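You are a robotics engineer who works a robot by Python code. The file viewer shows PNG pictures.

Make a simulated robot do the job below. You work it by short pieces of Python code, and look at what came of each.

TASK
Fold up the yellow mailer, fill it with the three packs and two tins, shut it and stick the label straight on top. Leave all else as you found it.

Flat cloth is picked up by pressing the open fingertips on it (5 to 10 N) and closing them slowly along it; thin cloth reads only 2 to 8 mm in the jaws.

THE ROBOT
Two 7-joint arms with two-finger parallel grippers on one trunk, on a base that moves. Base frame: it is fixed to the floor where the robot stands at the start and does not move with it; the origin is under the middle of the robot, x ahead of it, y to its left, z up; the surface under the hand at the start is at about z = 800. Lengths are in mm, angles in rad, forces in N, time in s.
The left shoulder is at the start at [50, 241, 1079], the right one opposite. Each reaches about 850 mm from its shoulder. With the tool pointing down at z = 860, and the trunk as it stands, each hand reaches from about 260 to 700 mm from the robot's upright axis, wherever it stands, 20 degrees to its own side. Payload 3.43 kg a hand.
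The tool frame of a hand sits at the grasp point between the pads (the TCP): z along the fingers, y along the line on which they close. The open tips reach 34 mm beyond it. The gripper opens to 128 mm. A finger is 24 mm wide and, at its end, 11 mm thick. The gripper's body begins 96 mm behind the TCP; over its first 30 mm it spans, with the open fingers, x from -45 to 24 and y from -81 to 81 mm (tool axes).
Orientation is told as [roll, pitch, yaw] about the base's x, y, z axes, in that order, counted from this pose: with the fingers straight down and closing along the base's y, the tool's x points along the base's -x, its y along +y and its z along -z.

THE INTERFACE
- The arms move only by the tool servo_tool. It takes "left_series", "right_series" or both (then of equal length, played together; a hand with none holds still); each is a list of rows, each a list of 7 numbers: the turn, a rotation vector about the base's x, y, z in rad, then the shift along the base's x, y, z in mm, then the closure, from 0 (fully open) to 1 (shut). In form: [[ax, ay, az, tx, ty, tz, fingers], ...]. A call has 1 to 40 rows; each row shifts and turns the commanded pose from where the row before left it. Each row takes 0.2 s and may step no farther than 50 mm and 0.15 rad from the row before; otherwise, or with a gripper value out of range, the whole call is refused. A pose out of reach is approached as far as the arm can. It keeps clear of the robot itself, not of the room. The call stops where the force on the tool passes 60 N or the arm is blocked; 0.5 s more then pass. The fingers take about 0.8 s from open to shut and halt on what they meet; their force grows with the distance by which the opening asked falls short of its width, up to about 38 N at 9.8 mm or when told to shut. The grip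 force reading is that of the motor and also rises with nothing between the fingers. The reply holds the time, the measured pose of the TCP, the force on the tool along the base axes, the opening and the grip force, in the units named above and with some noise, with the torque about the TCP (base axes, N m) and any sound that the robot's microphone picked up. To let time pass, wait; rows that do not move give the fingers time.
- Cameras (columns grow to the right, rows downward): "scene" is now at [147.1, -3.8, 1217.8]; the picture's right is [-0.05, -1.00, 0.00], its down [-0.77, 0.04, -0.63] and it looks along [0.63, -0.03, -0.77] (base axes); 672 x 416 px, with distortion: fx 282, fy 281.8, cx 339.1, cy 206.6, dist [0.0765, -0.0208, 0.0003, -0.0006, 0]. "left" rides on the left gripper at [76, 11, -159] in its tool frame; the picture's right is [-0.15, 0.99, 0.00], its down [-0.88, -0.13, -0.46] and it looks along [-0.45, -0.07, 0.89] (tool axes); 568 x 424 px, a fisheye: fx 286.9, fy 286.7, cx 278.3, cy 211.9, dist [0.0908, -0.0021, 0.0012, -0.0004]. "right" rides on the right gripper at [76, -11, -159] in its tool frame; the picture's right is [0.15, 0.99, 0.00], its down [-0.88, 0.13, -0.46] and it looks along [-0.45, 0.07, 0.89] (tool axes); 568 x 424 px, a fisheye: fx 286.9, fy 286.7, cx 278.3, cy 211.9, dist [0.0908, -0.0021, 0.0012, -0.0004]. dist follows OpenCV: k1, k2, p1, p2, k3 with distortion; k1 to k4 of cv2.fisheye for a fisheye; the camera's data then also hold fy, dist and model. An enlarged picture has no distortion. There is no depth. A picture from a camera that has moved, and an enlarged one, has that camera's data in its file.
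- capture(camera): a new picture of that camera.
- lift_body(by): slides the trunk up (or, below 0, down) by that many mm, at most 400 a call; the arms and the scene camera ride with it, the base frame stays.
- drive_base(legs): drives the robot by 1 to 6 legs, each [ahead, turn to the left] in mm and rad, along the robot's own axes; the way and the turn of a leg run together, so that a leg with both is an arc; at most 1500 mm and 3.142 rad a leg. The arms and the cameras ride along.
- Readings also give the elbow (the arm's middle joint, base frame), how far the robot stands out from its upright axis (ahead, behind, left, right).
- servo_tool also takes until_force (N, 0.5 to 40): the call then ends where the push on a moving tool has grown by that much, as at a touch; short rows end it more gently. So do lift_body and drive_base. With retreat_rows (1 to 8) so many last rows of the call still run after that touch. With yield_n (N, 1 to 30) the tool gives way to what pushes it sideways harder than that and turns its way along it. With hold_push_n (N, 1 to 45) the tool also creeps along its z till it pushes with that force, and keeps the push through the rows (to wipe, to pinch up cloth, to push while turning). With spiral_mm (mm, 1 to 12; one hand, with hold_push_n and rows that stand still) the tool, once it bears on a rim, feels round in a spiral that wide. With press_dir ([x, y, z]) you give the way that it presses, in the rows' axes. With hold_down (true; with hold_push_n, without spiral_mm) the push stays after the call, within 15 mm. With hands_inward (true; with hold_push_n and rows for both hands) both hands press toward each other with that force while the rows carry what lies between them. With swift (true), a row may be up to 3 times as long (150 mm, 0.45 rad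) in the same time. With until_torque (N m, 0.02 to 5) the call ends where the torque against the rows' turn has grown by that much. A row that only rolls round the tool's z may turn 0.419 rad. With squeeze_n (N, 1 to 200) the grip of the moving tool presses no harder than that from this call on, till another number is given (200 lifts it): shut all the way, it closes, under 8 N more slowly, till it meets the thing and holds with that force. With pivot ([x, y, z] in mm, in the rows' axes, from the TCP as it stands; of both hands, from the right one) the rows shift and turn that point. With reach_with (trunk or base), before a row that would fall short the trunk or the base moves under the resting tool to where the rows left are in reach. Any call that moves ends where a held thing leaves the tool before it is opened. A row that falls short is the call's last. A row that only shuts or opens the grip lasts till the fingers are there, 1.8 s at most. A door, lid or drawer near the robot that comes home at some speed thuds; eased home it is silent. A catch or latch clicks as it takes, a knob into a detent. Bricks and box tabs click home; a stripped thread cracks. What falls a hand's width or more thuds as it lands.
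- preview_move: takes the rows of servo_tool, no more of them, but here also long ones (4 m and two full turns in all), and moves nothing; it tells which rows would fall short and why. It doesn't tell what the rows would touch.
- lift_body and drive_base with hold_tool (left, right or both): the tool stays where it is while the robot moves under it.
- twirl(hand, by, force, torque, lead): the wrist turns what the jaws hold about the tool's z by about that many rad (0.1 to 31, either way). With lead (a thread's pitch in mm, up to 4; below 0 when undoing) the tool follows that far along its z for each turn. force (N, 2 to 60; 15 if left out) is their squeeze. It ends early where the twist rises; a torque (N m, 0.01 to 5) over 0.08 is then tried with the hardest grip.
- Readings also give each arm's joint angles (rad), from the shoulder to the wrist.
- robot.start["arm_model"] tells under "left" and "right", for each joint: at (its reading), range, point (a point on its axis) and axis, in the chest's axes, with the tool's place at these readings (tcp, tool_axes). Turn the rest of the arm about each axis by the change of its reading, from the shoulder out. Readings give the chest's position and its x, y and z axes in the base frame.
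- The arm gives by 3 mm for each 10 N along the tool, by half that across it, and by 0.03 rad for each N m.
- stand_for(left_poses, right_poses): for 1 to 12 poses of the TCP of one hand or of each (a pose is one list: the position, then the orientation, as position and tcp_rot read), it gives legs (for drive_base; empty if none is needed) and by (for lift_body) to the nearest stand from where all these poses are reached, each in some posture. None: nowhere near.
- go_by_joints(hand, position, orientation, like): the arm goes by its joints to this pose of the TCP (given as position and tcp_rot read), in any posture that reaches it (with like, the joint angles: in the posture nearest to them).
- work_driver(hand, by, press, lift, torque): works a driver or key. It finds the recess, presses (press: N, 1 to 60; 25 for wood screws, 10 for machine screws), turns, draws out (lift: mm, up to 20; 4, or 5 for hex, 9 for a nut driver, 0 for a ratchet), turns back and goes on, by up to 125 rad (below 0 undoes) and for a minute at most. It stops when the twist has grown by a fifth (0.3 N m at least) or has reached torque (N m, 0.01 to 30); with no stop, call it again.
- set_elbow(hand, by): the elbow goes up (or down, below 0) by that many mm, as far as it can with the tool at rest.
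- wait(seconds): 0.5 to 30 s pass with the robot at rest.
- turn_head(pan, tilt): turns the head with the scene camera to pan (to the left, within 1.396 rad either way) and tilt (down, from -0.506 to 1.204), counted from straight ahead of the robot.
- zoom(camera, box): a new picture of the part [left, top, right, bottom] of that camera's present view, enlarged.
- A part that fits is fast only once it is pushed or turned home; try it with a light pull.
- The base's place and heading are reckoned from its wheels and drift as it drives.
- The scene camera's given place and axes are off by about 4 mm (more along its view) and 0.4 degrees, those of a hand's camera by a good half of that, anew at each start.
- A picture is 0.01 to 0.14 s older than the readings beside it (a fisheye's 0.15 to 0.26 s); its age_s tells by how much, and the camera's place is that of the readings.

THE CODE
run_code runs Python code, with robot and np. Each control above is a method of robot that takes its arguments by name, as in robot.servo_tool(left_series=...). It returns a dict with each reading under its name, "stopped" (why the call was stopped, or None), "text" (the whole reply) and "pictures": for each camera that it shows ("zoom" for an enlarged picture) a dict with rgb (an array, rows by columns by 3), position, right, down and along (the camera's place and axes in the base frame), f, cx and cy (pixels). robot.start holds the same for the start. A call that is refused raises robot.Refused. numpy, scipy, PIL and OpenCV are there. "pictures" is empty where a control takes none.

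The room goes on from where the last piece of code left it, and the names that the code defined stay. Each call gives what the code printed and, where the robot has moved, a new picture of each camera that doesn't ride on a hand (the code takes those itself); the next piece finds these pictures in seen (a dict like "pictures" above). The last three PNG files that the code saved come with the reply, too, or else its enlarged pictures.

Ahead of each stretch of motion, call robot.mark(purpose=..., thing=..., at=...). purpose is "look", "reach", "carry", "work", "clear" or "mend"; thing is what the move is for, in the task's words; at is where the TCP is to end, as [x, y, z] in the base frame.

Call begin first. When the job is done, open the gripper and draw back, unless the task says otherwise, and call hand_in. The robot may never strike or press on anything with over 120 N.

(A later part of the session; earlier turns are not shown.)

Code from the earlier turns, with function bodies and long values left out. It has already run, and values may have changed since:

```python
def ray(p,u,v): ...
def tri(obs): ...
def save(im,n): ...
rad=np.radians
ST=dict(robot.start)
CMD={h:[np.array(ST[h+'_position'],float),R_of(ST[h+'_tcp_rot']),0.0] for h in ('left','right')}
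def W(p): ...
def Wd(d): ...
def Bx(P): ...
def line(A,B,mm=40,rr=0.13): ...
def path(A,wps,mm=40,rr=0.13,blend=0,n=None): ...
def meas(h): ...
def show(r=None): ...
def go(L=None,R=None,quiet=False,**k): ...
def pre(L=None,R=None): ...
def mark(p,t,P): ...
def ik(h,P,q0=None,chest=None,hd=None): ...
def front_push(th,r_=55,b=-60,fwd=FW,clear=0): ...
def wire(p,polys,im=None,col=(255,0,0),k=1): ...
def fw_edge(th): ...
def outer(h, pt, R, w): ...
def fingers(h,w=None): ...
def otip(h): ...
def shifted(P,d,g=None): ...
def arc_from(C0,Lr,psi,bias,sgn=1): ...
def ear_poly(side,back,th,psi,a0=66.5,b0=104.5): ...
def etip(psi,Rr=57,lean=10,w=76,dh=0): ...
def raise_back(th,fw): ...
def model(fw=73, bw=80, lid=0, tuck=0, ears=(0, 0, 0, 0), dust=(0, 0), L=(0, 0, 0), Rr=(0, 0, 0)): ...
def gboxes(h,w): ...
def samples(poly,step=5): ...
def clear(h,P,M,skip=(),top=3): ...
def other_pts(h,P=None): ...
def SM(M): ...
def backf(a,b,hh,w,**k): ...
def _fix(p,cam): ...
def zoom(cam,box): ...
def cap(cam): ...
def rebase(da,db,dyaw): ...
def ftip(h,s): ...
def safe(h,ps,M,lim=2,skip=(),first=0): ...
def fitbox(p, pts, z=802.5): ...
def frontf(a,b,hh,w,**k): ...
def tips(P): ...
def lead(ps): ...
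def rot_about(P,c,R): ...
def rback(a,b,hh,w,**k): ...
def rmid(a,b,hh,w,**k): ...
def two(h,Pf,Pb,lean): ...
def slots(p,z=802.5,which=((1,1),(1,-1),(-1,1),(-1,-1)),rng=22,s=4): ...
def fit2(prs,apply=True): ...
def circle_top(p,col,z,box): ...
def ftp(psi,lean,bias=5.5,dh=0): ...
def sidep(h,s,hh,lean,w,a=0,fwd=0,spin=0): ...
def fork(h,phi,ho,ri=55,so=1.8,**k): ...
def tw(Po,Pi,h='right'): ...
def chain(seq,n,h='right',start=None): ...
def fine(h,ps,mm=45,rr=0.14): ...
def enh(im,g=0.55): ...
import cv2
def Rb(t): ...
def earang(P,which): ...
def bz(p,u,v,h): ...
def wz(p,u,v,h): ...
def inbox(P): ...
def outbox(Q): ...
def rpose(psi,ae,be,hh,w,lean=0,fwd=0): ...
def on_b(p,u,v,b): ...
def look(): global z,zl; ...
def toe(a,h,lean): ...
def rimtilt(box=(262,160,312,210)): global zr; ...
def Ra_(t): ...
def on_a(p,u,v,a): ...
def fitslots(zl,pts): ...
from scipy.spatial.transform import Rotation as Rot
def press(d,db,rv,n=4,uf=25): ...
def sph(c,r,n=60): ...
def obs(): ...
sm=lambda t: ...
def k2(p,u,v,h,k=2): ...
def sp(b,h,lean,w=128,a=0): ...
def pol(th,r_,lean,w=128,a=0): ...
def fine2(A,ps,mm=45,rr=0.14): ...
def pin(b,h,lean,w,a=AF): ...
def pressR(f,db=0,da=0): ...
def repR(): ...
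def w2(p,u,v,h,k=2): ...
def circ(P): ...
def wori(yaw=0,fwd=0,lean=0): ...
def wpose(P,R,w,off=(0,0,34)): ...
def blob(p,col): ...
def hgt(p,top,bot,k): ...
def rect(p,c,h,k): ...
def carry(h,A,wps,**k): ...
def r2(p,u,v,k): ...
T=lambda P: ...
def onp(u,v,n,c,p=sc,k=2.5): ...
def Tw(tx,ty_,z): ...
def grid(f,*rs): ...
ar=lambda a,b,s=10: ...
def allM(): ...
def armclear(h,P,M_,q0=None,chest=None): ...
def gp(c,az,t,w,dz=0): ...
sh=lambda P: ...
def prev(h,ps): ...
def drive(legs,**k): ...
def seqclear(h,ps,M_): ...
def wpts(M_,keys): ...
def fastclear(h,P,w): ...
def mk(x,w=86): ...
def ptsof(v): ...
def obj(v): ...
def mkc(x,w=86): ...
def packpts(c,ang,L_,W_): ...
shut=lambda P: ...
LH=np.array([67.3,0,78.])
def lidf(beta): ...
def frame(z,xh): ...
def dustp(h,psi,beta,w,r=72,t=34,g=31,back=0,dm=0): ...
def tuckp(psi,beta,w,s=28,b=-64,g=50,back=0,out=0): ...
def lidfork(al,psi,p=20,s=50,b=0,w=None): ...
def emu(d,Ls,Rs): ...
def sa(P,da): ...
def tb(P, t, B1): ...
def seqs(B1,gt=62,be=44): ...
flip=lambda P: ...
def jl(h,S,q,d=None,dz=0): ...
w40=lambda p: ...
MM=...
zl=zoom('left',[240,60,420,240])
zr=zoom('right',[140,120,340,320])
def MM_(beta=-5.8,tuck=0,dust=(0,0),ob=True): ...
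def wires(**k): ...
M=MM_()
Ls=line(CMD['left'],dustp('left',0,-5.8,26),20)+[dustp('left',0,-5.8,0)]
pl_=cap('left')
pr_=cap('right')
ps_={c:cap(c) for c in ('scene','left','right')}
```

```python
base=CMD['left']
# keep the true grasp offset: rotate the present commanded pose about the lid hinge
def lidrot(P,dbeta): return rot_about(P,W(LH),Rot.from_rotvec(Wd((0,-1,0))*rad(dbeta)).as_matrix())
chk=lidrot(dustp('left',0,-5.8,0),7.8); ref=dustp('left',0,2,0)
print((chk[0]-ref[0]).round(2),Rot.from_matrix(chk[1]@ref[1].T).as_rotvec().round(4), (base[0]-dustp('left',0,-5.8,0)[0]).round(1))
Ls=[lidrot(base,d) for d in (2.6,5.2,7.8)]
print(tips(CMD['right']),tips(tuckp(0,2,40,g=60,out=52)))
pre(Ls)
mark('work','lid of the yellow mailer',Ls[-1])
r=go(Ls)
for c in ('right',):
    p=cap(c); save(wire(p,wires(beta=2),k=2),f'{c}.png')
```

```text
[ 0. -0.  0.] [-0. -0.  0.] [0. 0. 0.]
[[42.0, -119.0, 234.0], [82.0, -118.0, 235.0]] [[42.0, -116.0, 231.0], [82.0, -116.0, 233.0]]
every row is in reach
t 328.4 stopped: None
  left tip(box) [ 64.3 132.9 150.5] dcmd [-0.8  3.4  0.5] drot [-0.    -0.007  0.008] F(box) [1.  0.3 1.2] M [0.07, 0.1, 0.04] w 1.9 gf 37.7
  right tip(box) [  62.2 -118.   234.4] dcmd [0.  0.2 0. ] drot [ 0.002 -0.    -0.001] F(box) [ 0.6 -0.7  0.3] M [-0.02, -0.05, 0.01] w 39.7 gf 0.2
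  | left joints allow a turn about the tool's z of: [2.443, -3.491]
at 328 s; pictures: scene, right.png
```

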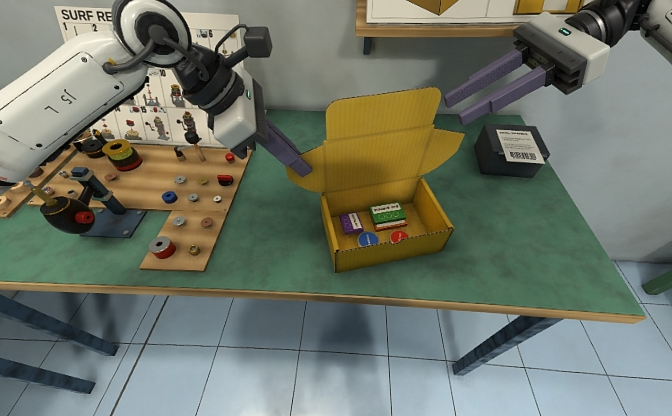

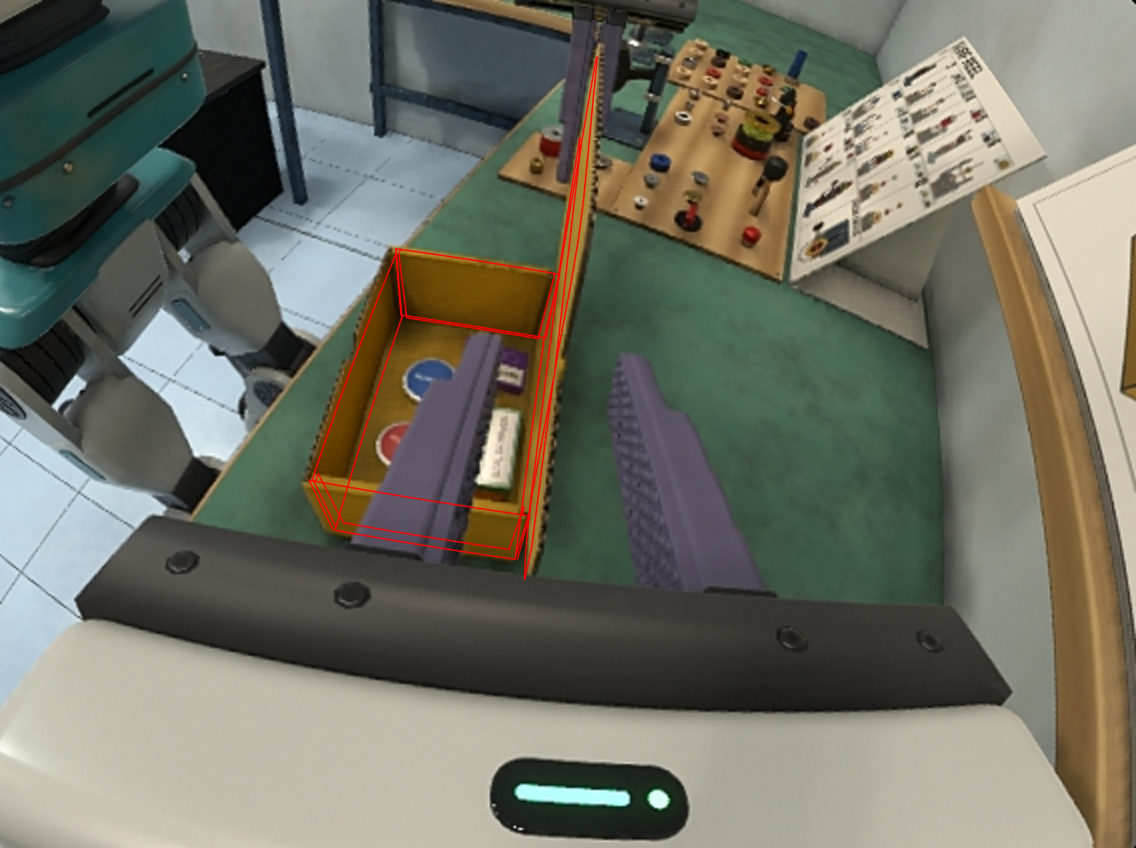

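```python
M=MM_(beta=2)
Rs=[tuckp(0,2,34,g=60,out=26),tuckp(0,2,24,g=60,out=0),tuckp(0,2,0,g=60)]
ok=safe('right',Rs[:2],M,lim=2)
for ps in (30,60,90,103): 
    P=tuckp(ps,2,2,g=60); print(ps,clear('right',P,MM_(beta=2,tuck=ps),skip=('tuck',),top=3))
pre(None,Rs+[tuckp(p,2,0,g=60) for p in np.linspace(0,103,16)[1:]])
if ok:
    mark('reach','tuck flap of the yellow mailer',Rs[-1])
    r=go(None,Rs,squeeze_n=200)
    p=cap('right'); save(wire(p,wires(beta=2),k=2),'right.png')
```

```text
[(17, 'tuck', 'tip+'), (12, 'tuck', 'tip+')]
every row is in reach
30 [(17, 'lid', 'tip+'), (17, 'lid', 'tip-'), (32, 'd-1', 'tip+')]
60 [(17, 'lid', 'tip+'), (17, 'lid', 'tip-'), (30, 'd-1', 'tip-')]
90 [(18, 'lid', 'tip+'), (18, 'lid', 'tip-'), (28, 'd-1', 'tip-')]
103 [(14, 'lid', 'tip-'), (18, 'lid', 'tip+'), (25, 'd-1', 'tip-')]
every row is in reach
t 329.9 stopped: None
  left tip(box) [ 64.7 132.7 150.5] dcmd [-0.3  3.2  0.5] drot [-0.001 -0.003  0.006] F(box) [ 0.4 -0.1 -0.6] M [-0.02, 0.07, -0.02] w 1.9 gf 38.2
  right tip(box) [ 62.5 -60.5 231. ] dcmd [ 0.6  3.5 -0.9] drot [-0.  0.  0.] F(box) [0.2 0.2 0.7] M [-0.09, 0.02, 0.06] w 1.6 gf 38.6
  | right joints allow a turn about the tool's z of: [4.712, -1.571]
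at 330 s; pictures: scene, right.png
```

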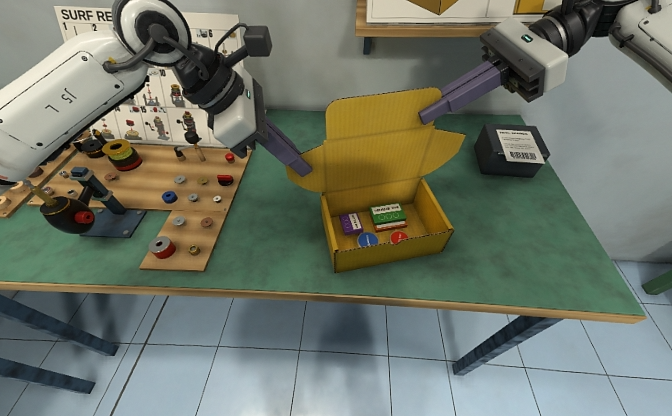

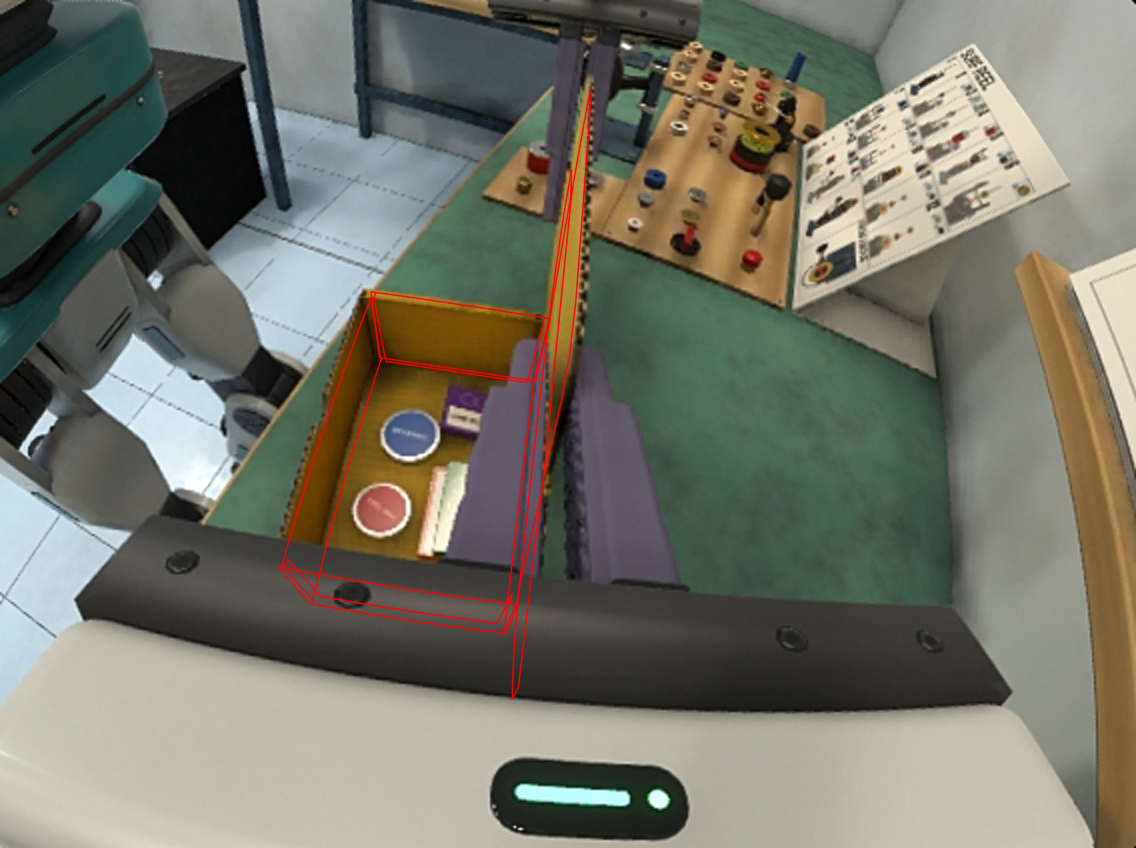

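```python
Rs=[tuckp(p,2,0,g=60) for p in np.linspace(0,56,8)[1:]]
mark('work','tuck flap of the yellow mailer',tuckp(103,2,0,g=60))
r=go(None,Rs)
for c in ('right','left'):
    p=cap(c); save(wire(p,wires(beta=2,tuck=56),k=2),f'{c}.png')
```

```text
t 331.8 stopped: None
  left tip(box) [ 65.7 132.4 150.8] dcmd [0.6 2.9 0.8] drot [ 0.002 -0.012 -0.001] F(box) [-0.3 -2.9  0.2] M [0.13, -0.24, -0.06] w 1.9 gf 38.2
  right tip(box) [ 40.6 -62.1 219.5] dcmd [1.2 2.  0.7] drot [ 0.     0.    -0.007] F(box) [2.5 3.2 1. ] M [-0.13, 0.11, 0.0] w 1.6 gf 37.7
  | right joints allow a turn about the tool's z of: [6.109, -0.873]
at 332 s; pictures: scene, right.png, left.png
```

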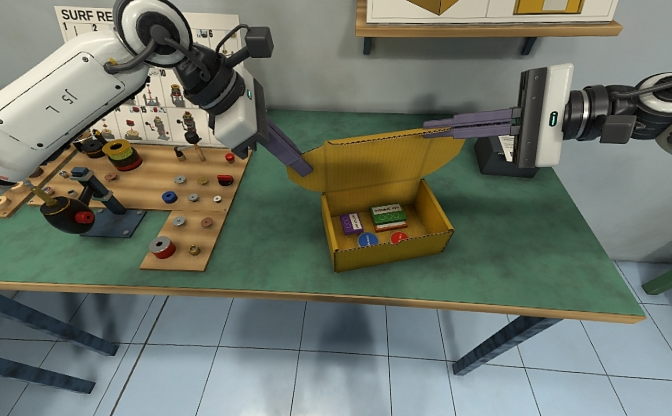

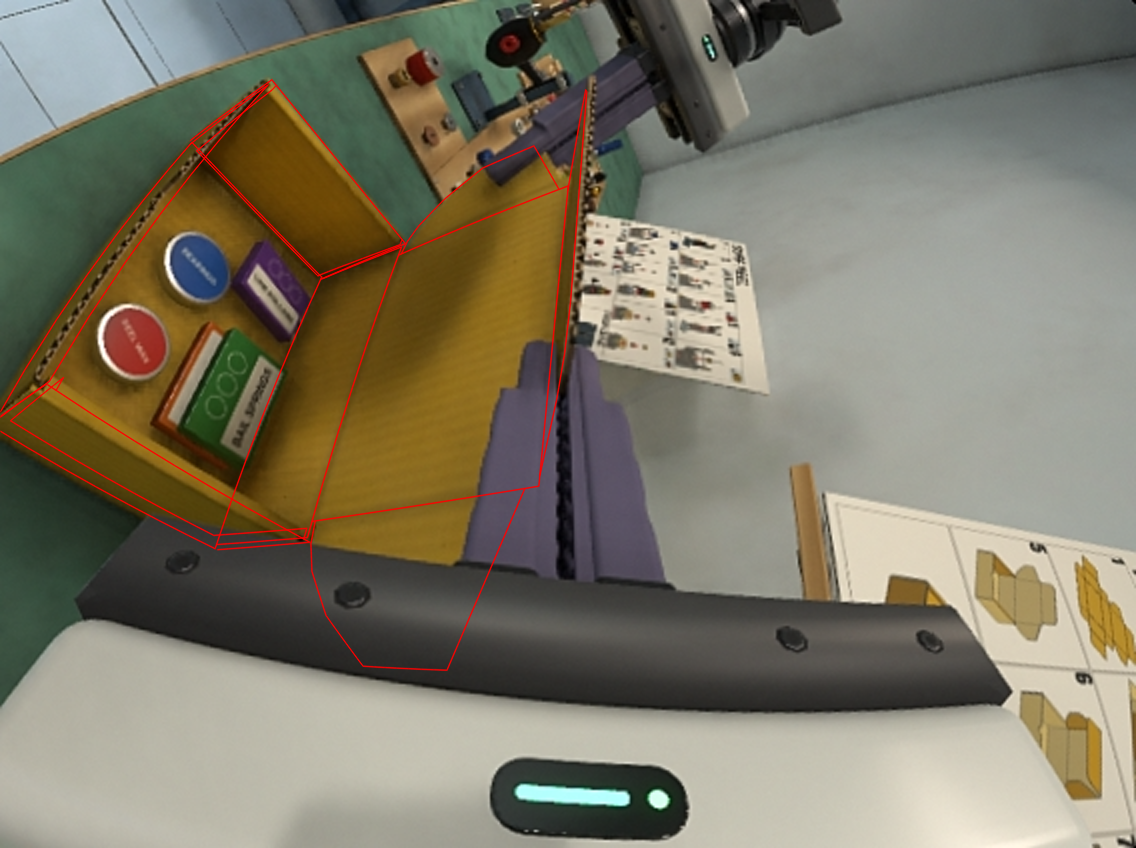

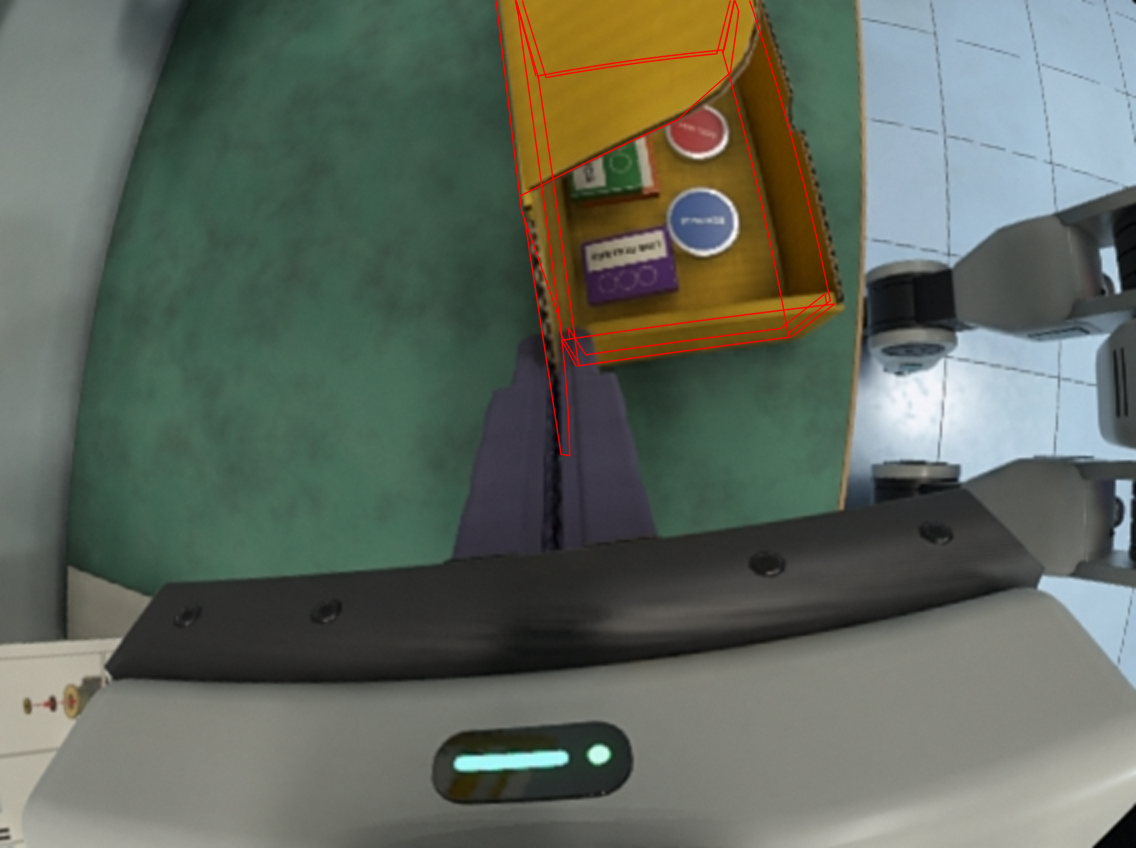

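```python
Rs=[tuckp(p,2,0,g=60) for p in np.linspace(56,104,7)[1:]]
pre(None,Rs)
mark('work','tuck flap of the yellow mailer',Rs[-1])
r=go(None,Rs)
for c in ('right','left'):
    p=cap(c); save(wire(p,wires(beta=2,tuck=104),k=2),f'{c}.png')
print(ST['right_joint angles'])
```

```text
every row is in reach
t 335.3 stopped: None
  left tip(box) [ 63.3 131.8 149.8] dcmd [-1.9  2.4 -0.2] drot [ 0.001 -0.019 -0.004] F(box) [-3.  -3.5 -0.1] M [0.16, -0.44, -0.16] w 1.9 gf 38.0
  right tip(box) [ 37.7 -63.6 203.1] dcmd [1.5 0.5 6.7] drot [ 0.006 -0.005 -0.009] F(box) [ 6.   1.7 12. ] M [-0.02, -0.25, -0.25] w 1.6 gf 37.9
  | right joints allow a turn about the tool's z of: [6.109, 0.0]
[0.374, 0.059, 0.492, 1.571, -1.51, 1.67, -3.009]
at 335 s; pictures: scene, right.png, left.png
```

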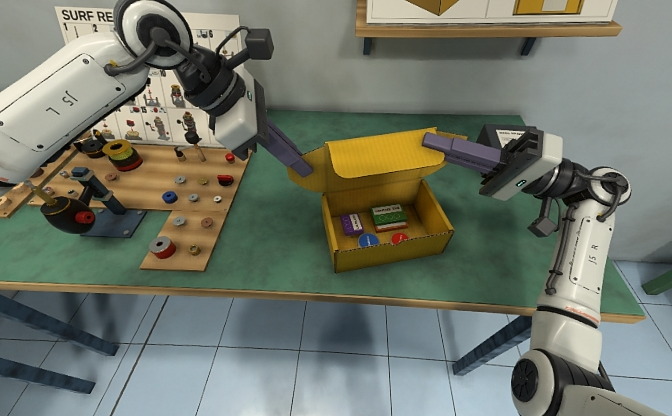

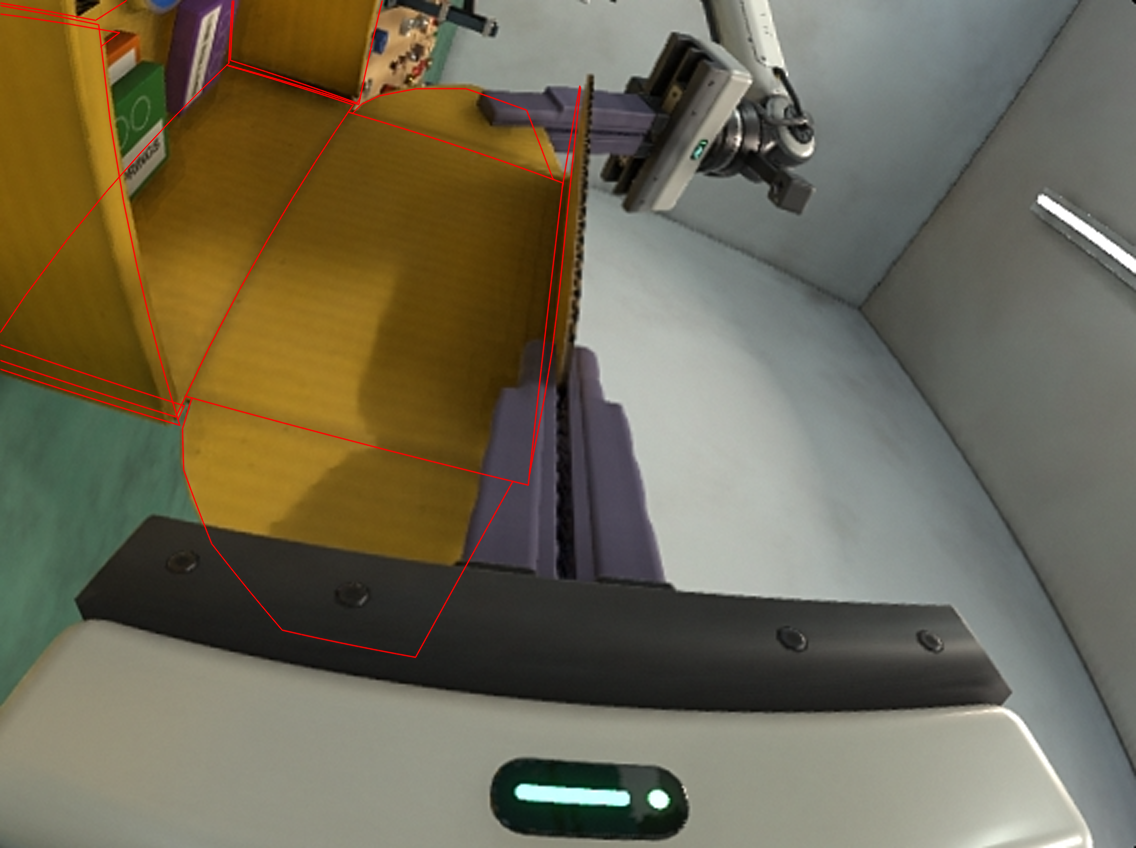

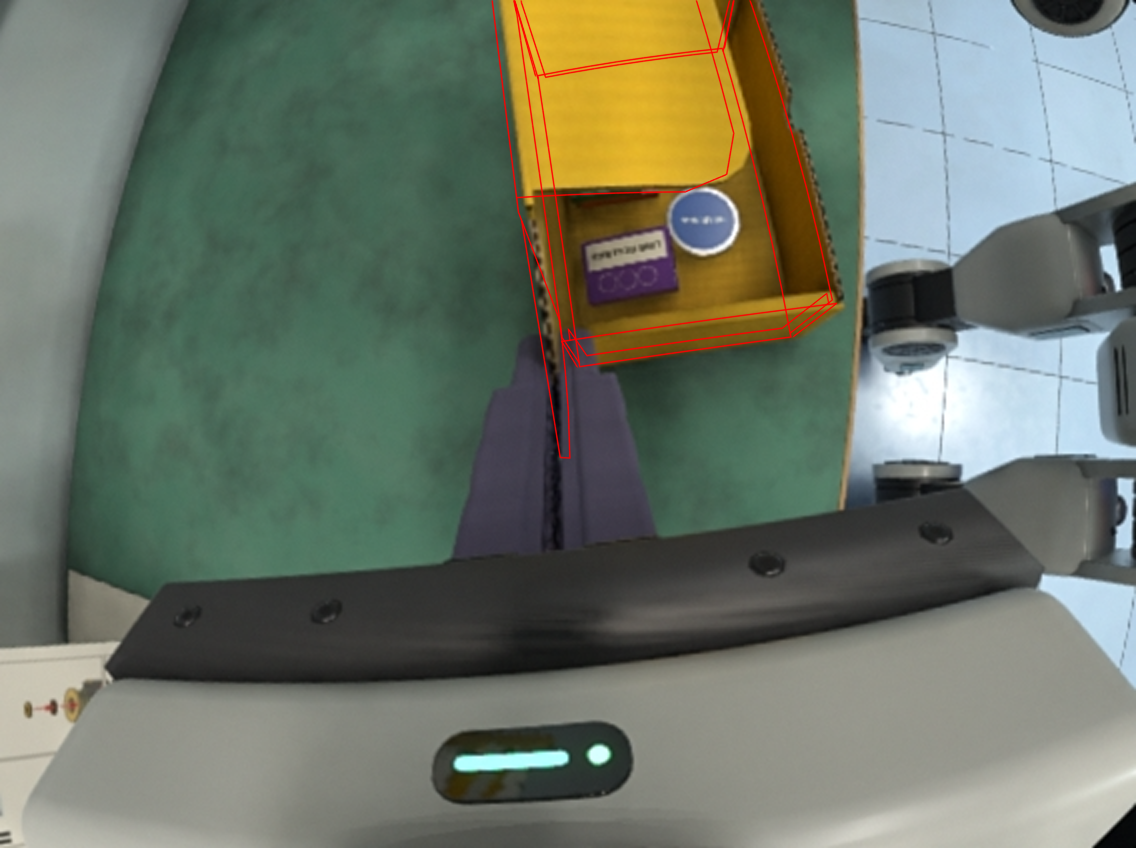

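```python
up=lambda P,dh: shifted(P,(0,0,dh))
rel=[up(tuckp(96,2,6,g=60),3),up(tuckp(88,2,14,g=60),4),up(tuckp(80,2,20,g=60,out=3),3),up(tuckp(72,2,26,g=60,out=12),3),up(tuckp(64,2,32,g=60,out=26),2),up(tuckp(56,2,36,g=60,out=44),2)]
V1=tuckp(20,2,38,g=56,out=72,s=22)
V2=dustp('right',0,2,38,r=104,t=64,g=45)
G=dustp('right',0,2,26)
rest=path(rel[-1],[V1,V2,G],mm=35,rr=0.135,blend=15)
M=MM_(beta=2,tuck=54)
for P in rel[3:]+rest: print(tips(P),clear('right',P,M,top=2))
Rs=fine('right',rel)+rest
print(len(Rs)); pre(None,Rs)
q=jl('right',Rs[::3]+[Rs[-1]],ST['right_joint angles'])
```

```text
[[32.0, -76.0, 202.0], [40.0, -76.0, 227.0]] [(-1, 'tuck', 'tip+'), (16, 'tuck', 'tip-')]
[[31.0, -90.0, 203.0], [44.0, -90.0, 232.0]] [(9, 'tuck', 'tip+'), (19, 'tuck', 'tip-')]
[[30.0, -108.0, 205.0], [49.0, -108.0, 236.0]] [(21, 'tuck', 'tip+'), (22, 'tuck', 'tip-')]
[[31.0, -114.0, 207.0], [54.0, -113.0, 235.0]] [(22, 'tuck', 'tip-'), (26, 'd-1', 'tip-')]
[[33.0, -119.0, 209.0], [59.0, -119.0, 234.0]] [(25, 'tuck', 'tip-'), (27, 'd-1', 'tip-')]
[[34.0, -125.0, 211.0], [64.0, -125.0, 233.0]] [(28, 'd-1', 'tip-'), (28, 'tuck', 'tip-')]
[[36.0, -130.0, 213.0], [68.0, -130.0, 231.0]] [(30, 'd-1', 'tip-'), (33, 'tuck', 'tip-')]
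[[37.0, -137.0, 212.0], [72.0, -136.0, 226.0]] [(30, 'd-1', 'tip-'), (36, 'd-1', 'tip+')]
[[39.0, -143.0, 206.0], [76.0, -143.0, 216.0]] [(27, 'd-1', 'tip-'), (30, 'd-1', 'tip+')]
[[42.0, -151.0, 194.0], [79.0, -150.0, 201.0]] [(22, 'd-1', 'tip+'), (22, 'd-1', 'tip-')]
[[45.0, -155.0, 182.0], [82.0, -155.0, 184.0]] [(18, 'd-1', 'tip+'), (19, 'd-1', 'tip-')]
[[48.0, -145.0, 166.0], [80.0, -145.0, 167.0]] [(16, 'd-1', 'tip+'), (16, 'd-1', 'tip-')]
[[52.0, -130.0, 150.0], [78.0, -130.0, 150.0]] [(13, 'd-1', 'tip+'), (13, 'd-1', 'tip-')]
16
every row is in reach
  1 0.0 [ 0.38  0.09  0.47  1.62 -1.55  1.67 -2.82] [ 508. -412.  984.] [ 262. -276.  878.]
  2 0.0 [ 0.47  0.2   0.41  1.68 -1.64  1.73 -2.3 ] [ 514. -423. 1051.] [ 284. -309.  896.]
  3 0.0 [ 0.65  0.35  0.33  1.51 -1.68  1.88 -1.92] [ 549. -454. 1108.] [ 323. -351.  940.]
  4 0.0 [ 0.85  0.43  0.17  1.29 -1.72  1.99 -1.64] [ 594. -458. 1151.] [ 356. -372.  989.]
  5 0.0 [ 1.08  0.55 -0.22  0.99 -1.66  1.99 -1.51] [ 646. -449. 1171.] [ 376. -399. 1050.]
  6 0.0 [ 1.11  0.49 -0.41  1.11 -1.86  1.98 -1.34] [ 657. -360. 1181.] [ 387. -379. 1050.]
  7 0.0 [ 1.11  0.49 -0.41  1.11 -1.86  1.98 -1.34] [ 657. -360. 1181.] [ 387. -379. 1050.]
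at 335 s; pictures: scene
```

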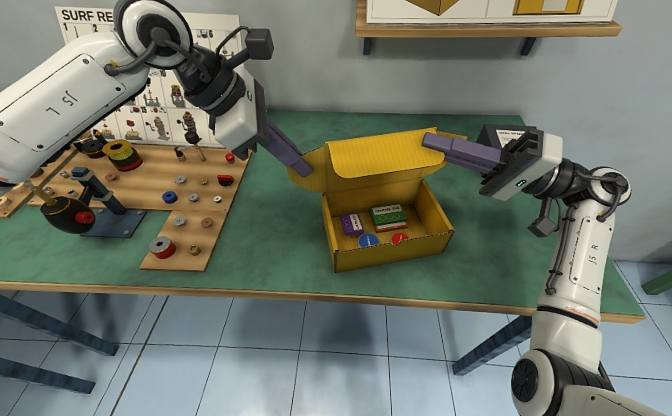

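```python
mark('clear','tuck flap of the yellow mailer',Rs[5])
r=go(None,Rs[:6])
mark('reach','right dust flap of the yellow mailer',Rs[-1])
r=go(None,Rs[6:])
for c in ('right','left'):
    p=cap(c); save(wire(p,wires(beta=2,tuck=54),k=2),f'{c}.png')
print(ST['right_joint angles'])
```

```text
t 337.4 stopped: None
  left tip(box) [ 65.2 133.4 151.2] dcmd [0.3 3.9 1.2] drot [-0.002 -0.001  0.003] F(box) [-0.1  1.3 -0.4] M [-0.03, 0.04, 0.01] w 2.1 gf 38.0
  right tip(box) [  41.6 -109.7  223. ] dcmd [ 2.5 -1.8  2.2] drot [0.003 0.003 0.002] F(box) [-0.9  0.3  0.3] M [0.05, 0.01, -0.03] w 36.3 gf 0.1
  | right joints allow a turn about the tool's z of: [5.061, -0.873]
t 339.8 stopped: None
  left tip(box) [ 65.3 133.5 151.2] dcmd [0.4 4.  1.2] drot [-0.002 -0.002  0.004] F(box) [ 0.3  0.8 -0.4] M [-0.07, 0.04, -0.01] w 2.1 gf 38.3
  right tip(box) [  65.5 -128.6  151.2] dcmd [0.7 1.  1.3] drot [-0.004 -0.001 -0.003] F(box) [ 0.6  0.  -0.1] M [-0.02, 0.02, 0.02] w 25.7 gf 0.1
  | right joints allow a turn about the tool's z of: [4.189, -1.571]
[1.232, 0.649, -0.792, 1.112, -1.548, 1.787, -1.307]
at 340 s; pictures: scene, right.png, left.png
```

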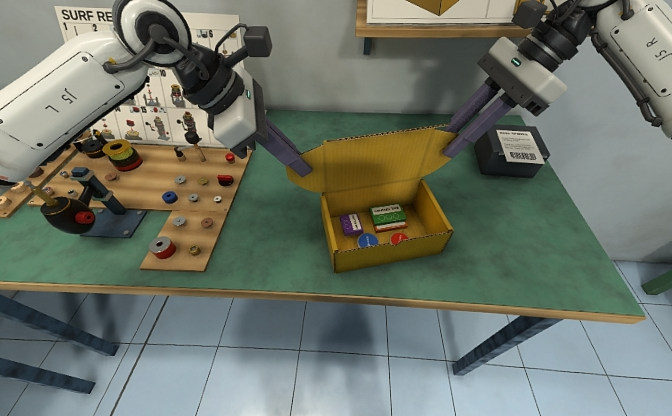

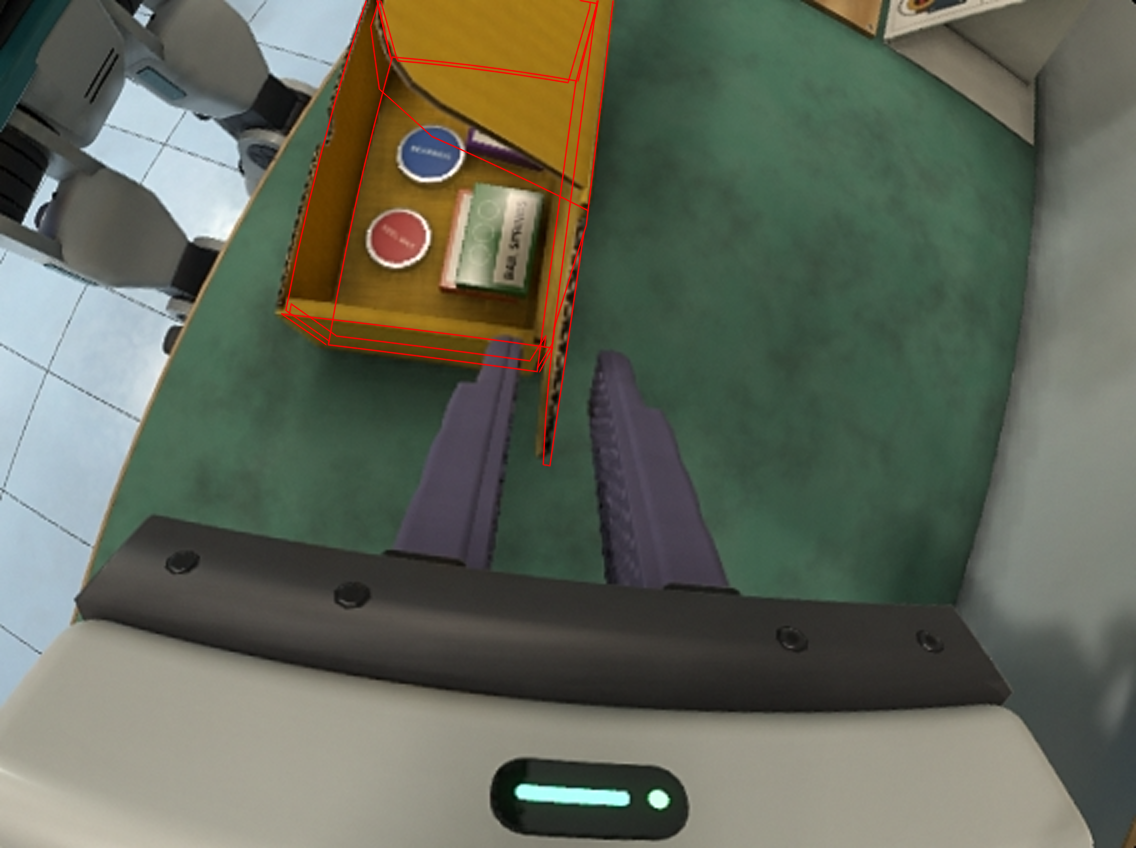

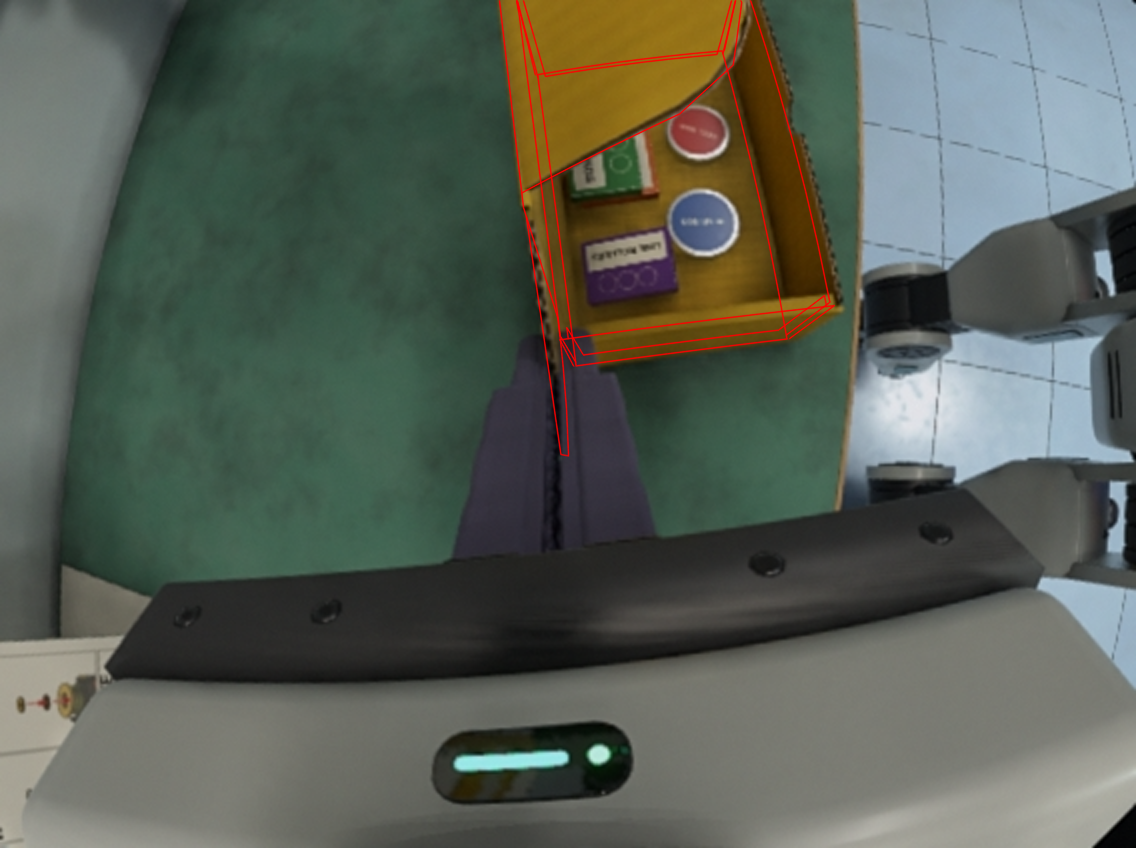

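```python
Z1=zoom('scene',(280,110,480,280)); save(wire(Z1,wires(beta=2,tuck=54)),'a.png'); 
Z2=zoom('right',(230,60,350,240)); save(np.hstack([Z2['rgb'],wire(Z2,wires(beta=2,tuck=54))]),'b.png')
Z3=zoom('left',(220,60,340,240)); save(np.hstack([Z3['rgb'],wire(Z3,wires(beta=2,tuck=54))]),'c.png')
print(Z1['rgb'].shape,Z2['rgb'].shape,Z3['rgb'].shape)
```

```text
(416, 672, 3) (568, 568, 3) (568, 568, 3)
at 340 s; pictures: a.png, b.png, c.png
```

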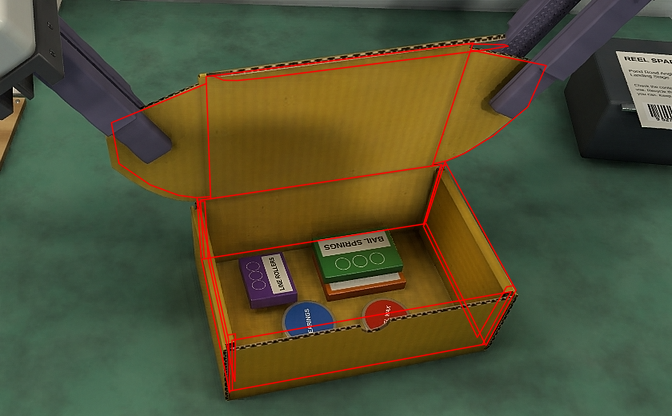

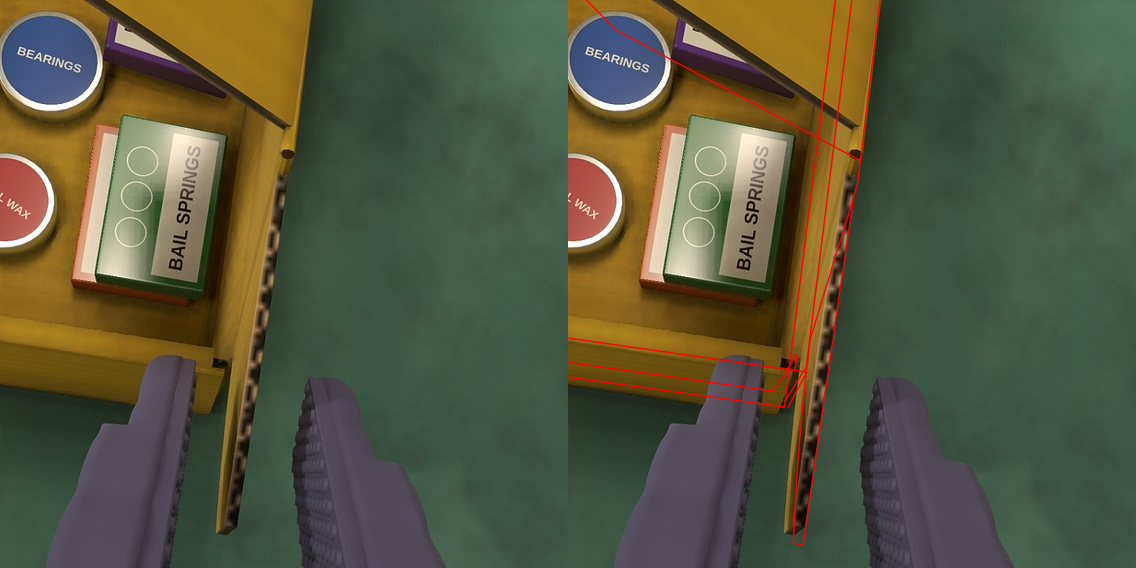

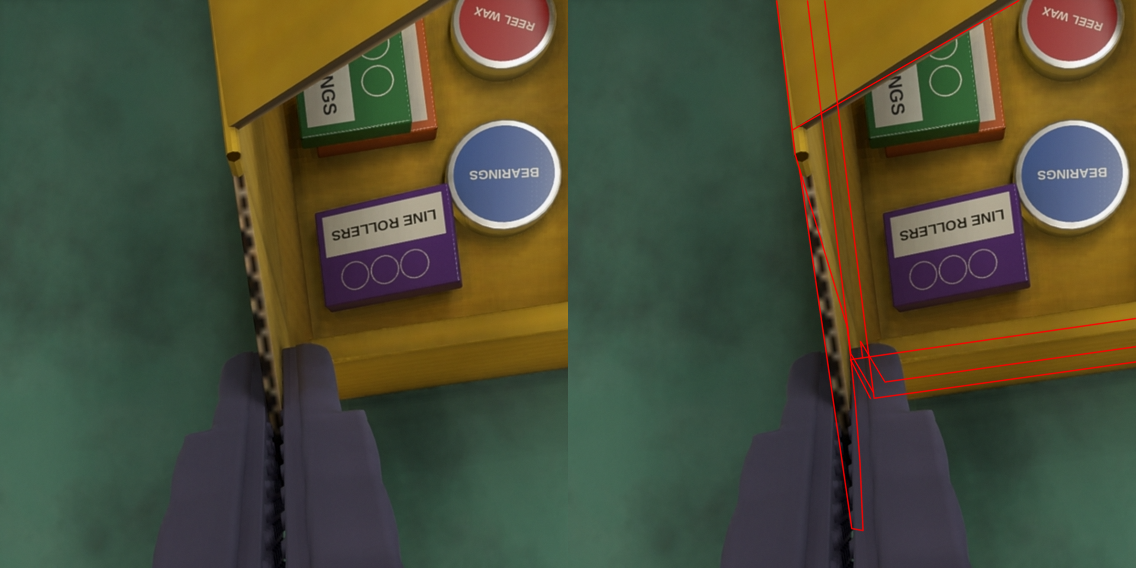

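```python
Z4=zoom('scene',(290,115,370,195)); Z5=zoom('scene',(400,100,480,180))
save(cv2.resize(enh(Z4['rgb'],.7),None,fx=2,fy=2,interpolation=cv2.INTER_CUBIC),'a.png'); save(cv2.resize(enh(Z5['rgb'],.7),None,fx=2,fy=2,interpolation=cv2.INTER_CUBIC),'b.png')
print(Bx(Z2['position']),Bx(Z3['position']))
for h in (200,204,208): print(h,bz(Z2,287,153,h),bz(Z2,283,122,h),bz(Z3,234,155,h),bz(Z3,234,125,h))
for h in (194,198,202): print(h,bz(Z2,283,178,h),bz(Z3,240,178,h))
```

```text
[  46.18144686 -162.54301584  354.94147487] [ 45.7400427  166.6877105  350.69414961]
200 [ 62.4 -87.4 200. ] [ 60.9 -81.5 200. ] [ 62.2  93.6 200. ] [ 61.5  87.9 200. ]
204 [ 62.  -89.4 204. ] [ 60.5 -83.6 204. ] [ 61.7  95.5 204. ] [ 61.1  90.  204. ]
208 [ 61.6 -91.3 208. ] [ 60.1 -85.7 208. ] [ 61.3  97.5 208. ] [ 60.6  92.1 208. ]
194 [ 62.8 -89.7 194. ] [ 62.2  95.4 194. ]
198 [ 62.4 -91.5 198. ] [ 61.8  97.2 198. ]
202 [ 62.  -93.3 202. ] [ 61.3  99.1 202. ]
at 340 s; pictures: a.png, b.png
```

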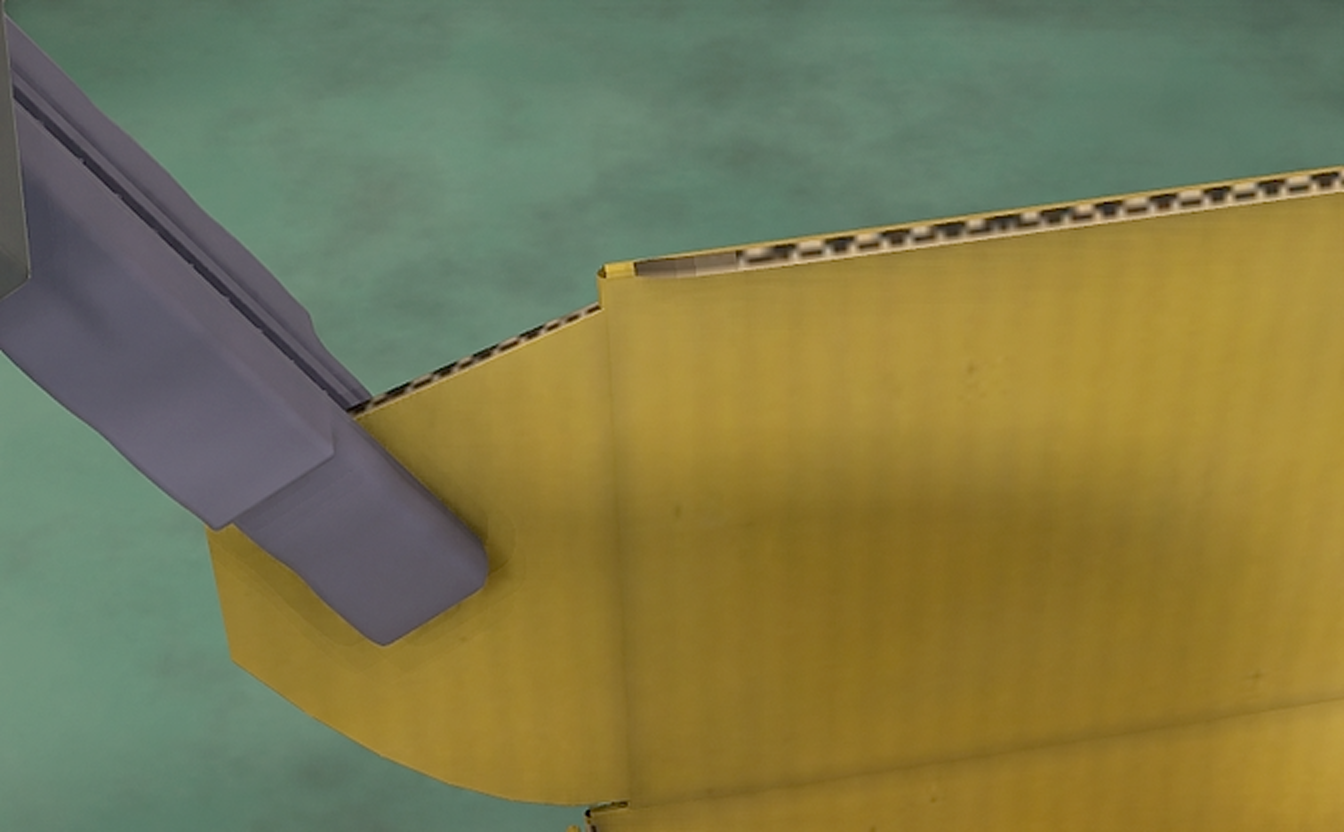

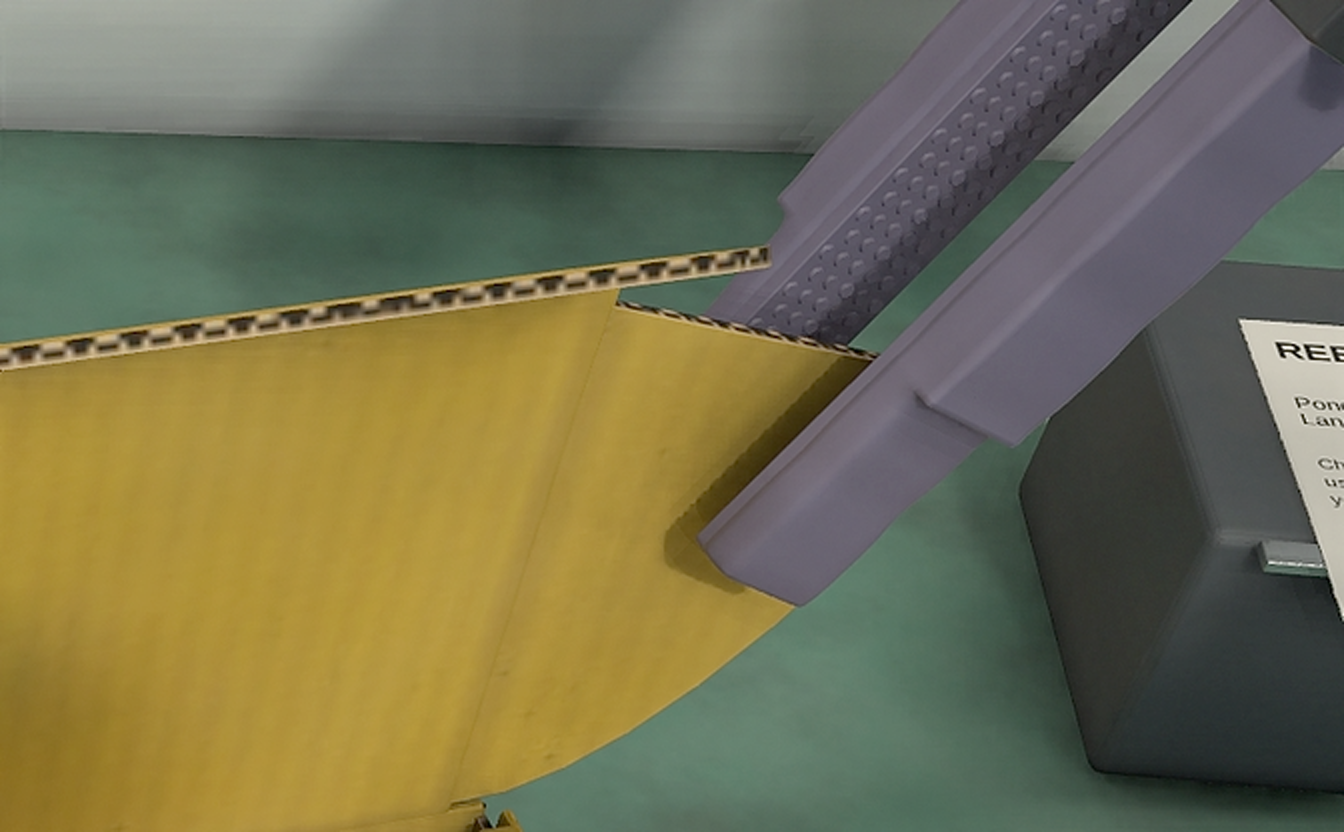

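```python
f2=lambda u,v:((u+.5)/2-.5,(v+.5)/2-.5)
for nm,o in (('L bead',[(Z4,*f2(601,271)),(Z3,234,155)]),('L dust top',[(Z4,*f2(599,306)),(Z3,240,178)]),('L tuck corner',[(Z4,*f2(635,268)),(Z3,234,125)]),('R dust top',[(Z5,*f2(617,302)),(Z2,283,178)])):
    X,e=tri(o); print(nm,Bx(X).round(1),e)
# points on lid plane from scene
def onplane(p,u,v,P0,n):
    o,d=ray(p,u,v); P0=W(P0); n=Wd(n); return Bx(o+d*((P0-o)@n)/(d@n)).round(1)
e,n=lidf(2)
for nm,Z,u,v in (('Lcrease bottom',Z4,628,800),('Lcrease top',Z4,607,310),('Rcrease bottom',Z5,453,800),('Rcrease top',Z5,612,304),('L finger corner1',Z4,487,575),('Lfinger c2',Z4,385,645),('hingeL',Z4,700,785),('hinge mid',Z4,1340,700),('L outer top',Z4,208,530),('L outer low',Z4,232,658)):
    print(nm,onplane(Z,*f2(u,v),LH+1.25*n,n))
```

```text
L bead [ 60.8  99.4 208.7] [1.4, 1.4]
L dust top [ 61.1 100.1 201.6] [1.2, 1.2]
L tuck corner [ 60.1  94.1 209. ] [1.4, 1.4]
R dust top [ 61.9 -93.5 202.2] [0.1, 0.1]
Lcrease bottom [ 66.  100.1  79.4]
Lcrease top [ 61.8  99.8 199.3]
Rcrease bottom [ 65.9 -93.6  82.6]
Rcrease top [ 61.7 -92.7 202. ]
L finger corner1 [ 63.7 122.8 144.4]
Lfinger c2 [ 64.2 141.8 130.7]
hingeL [66.  86.1 80.6]
hinge mid [ 66.1 -42.6  77.8]
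L outer top [ 63.1 168.1 163.6]
L outer low [ 64.1 168.4 132.8]
at 340 s; pictures: none, as the robot has not moved
```

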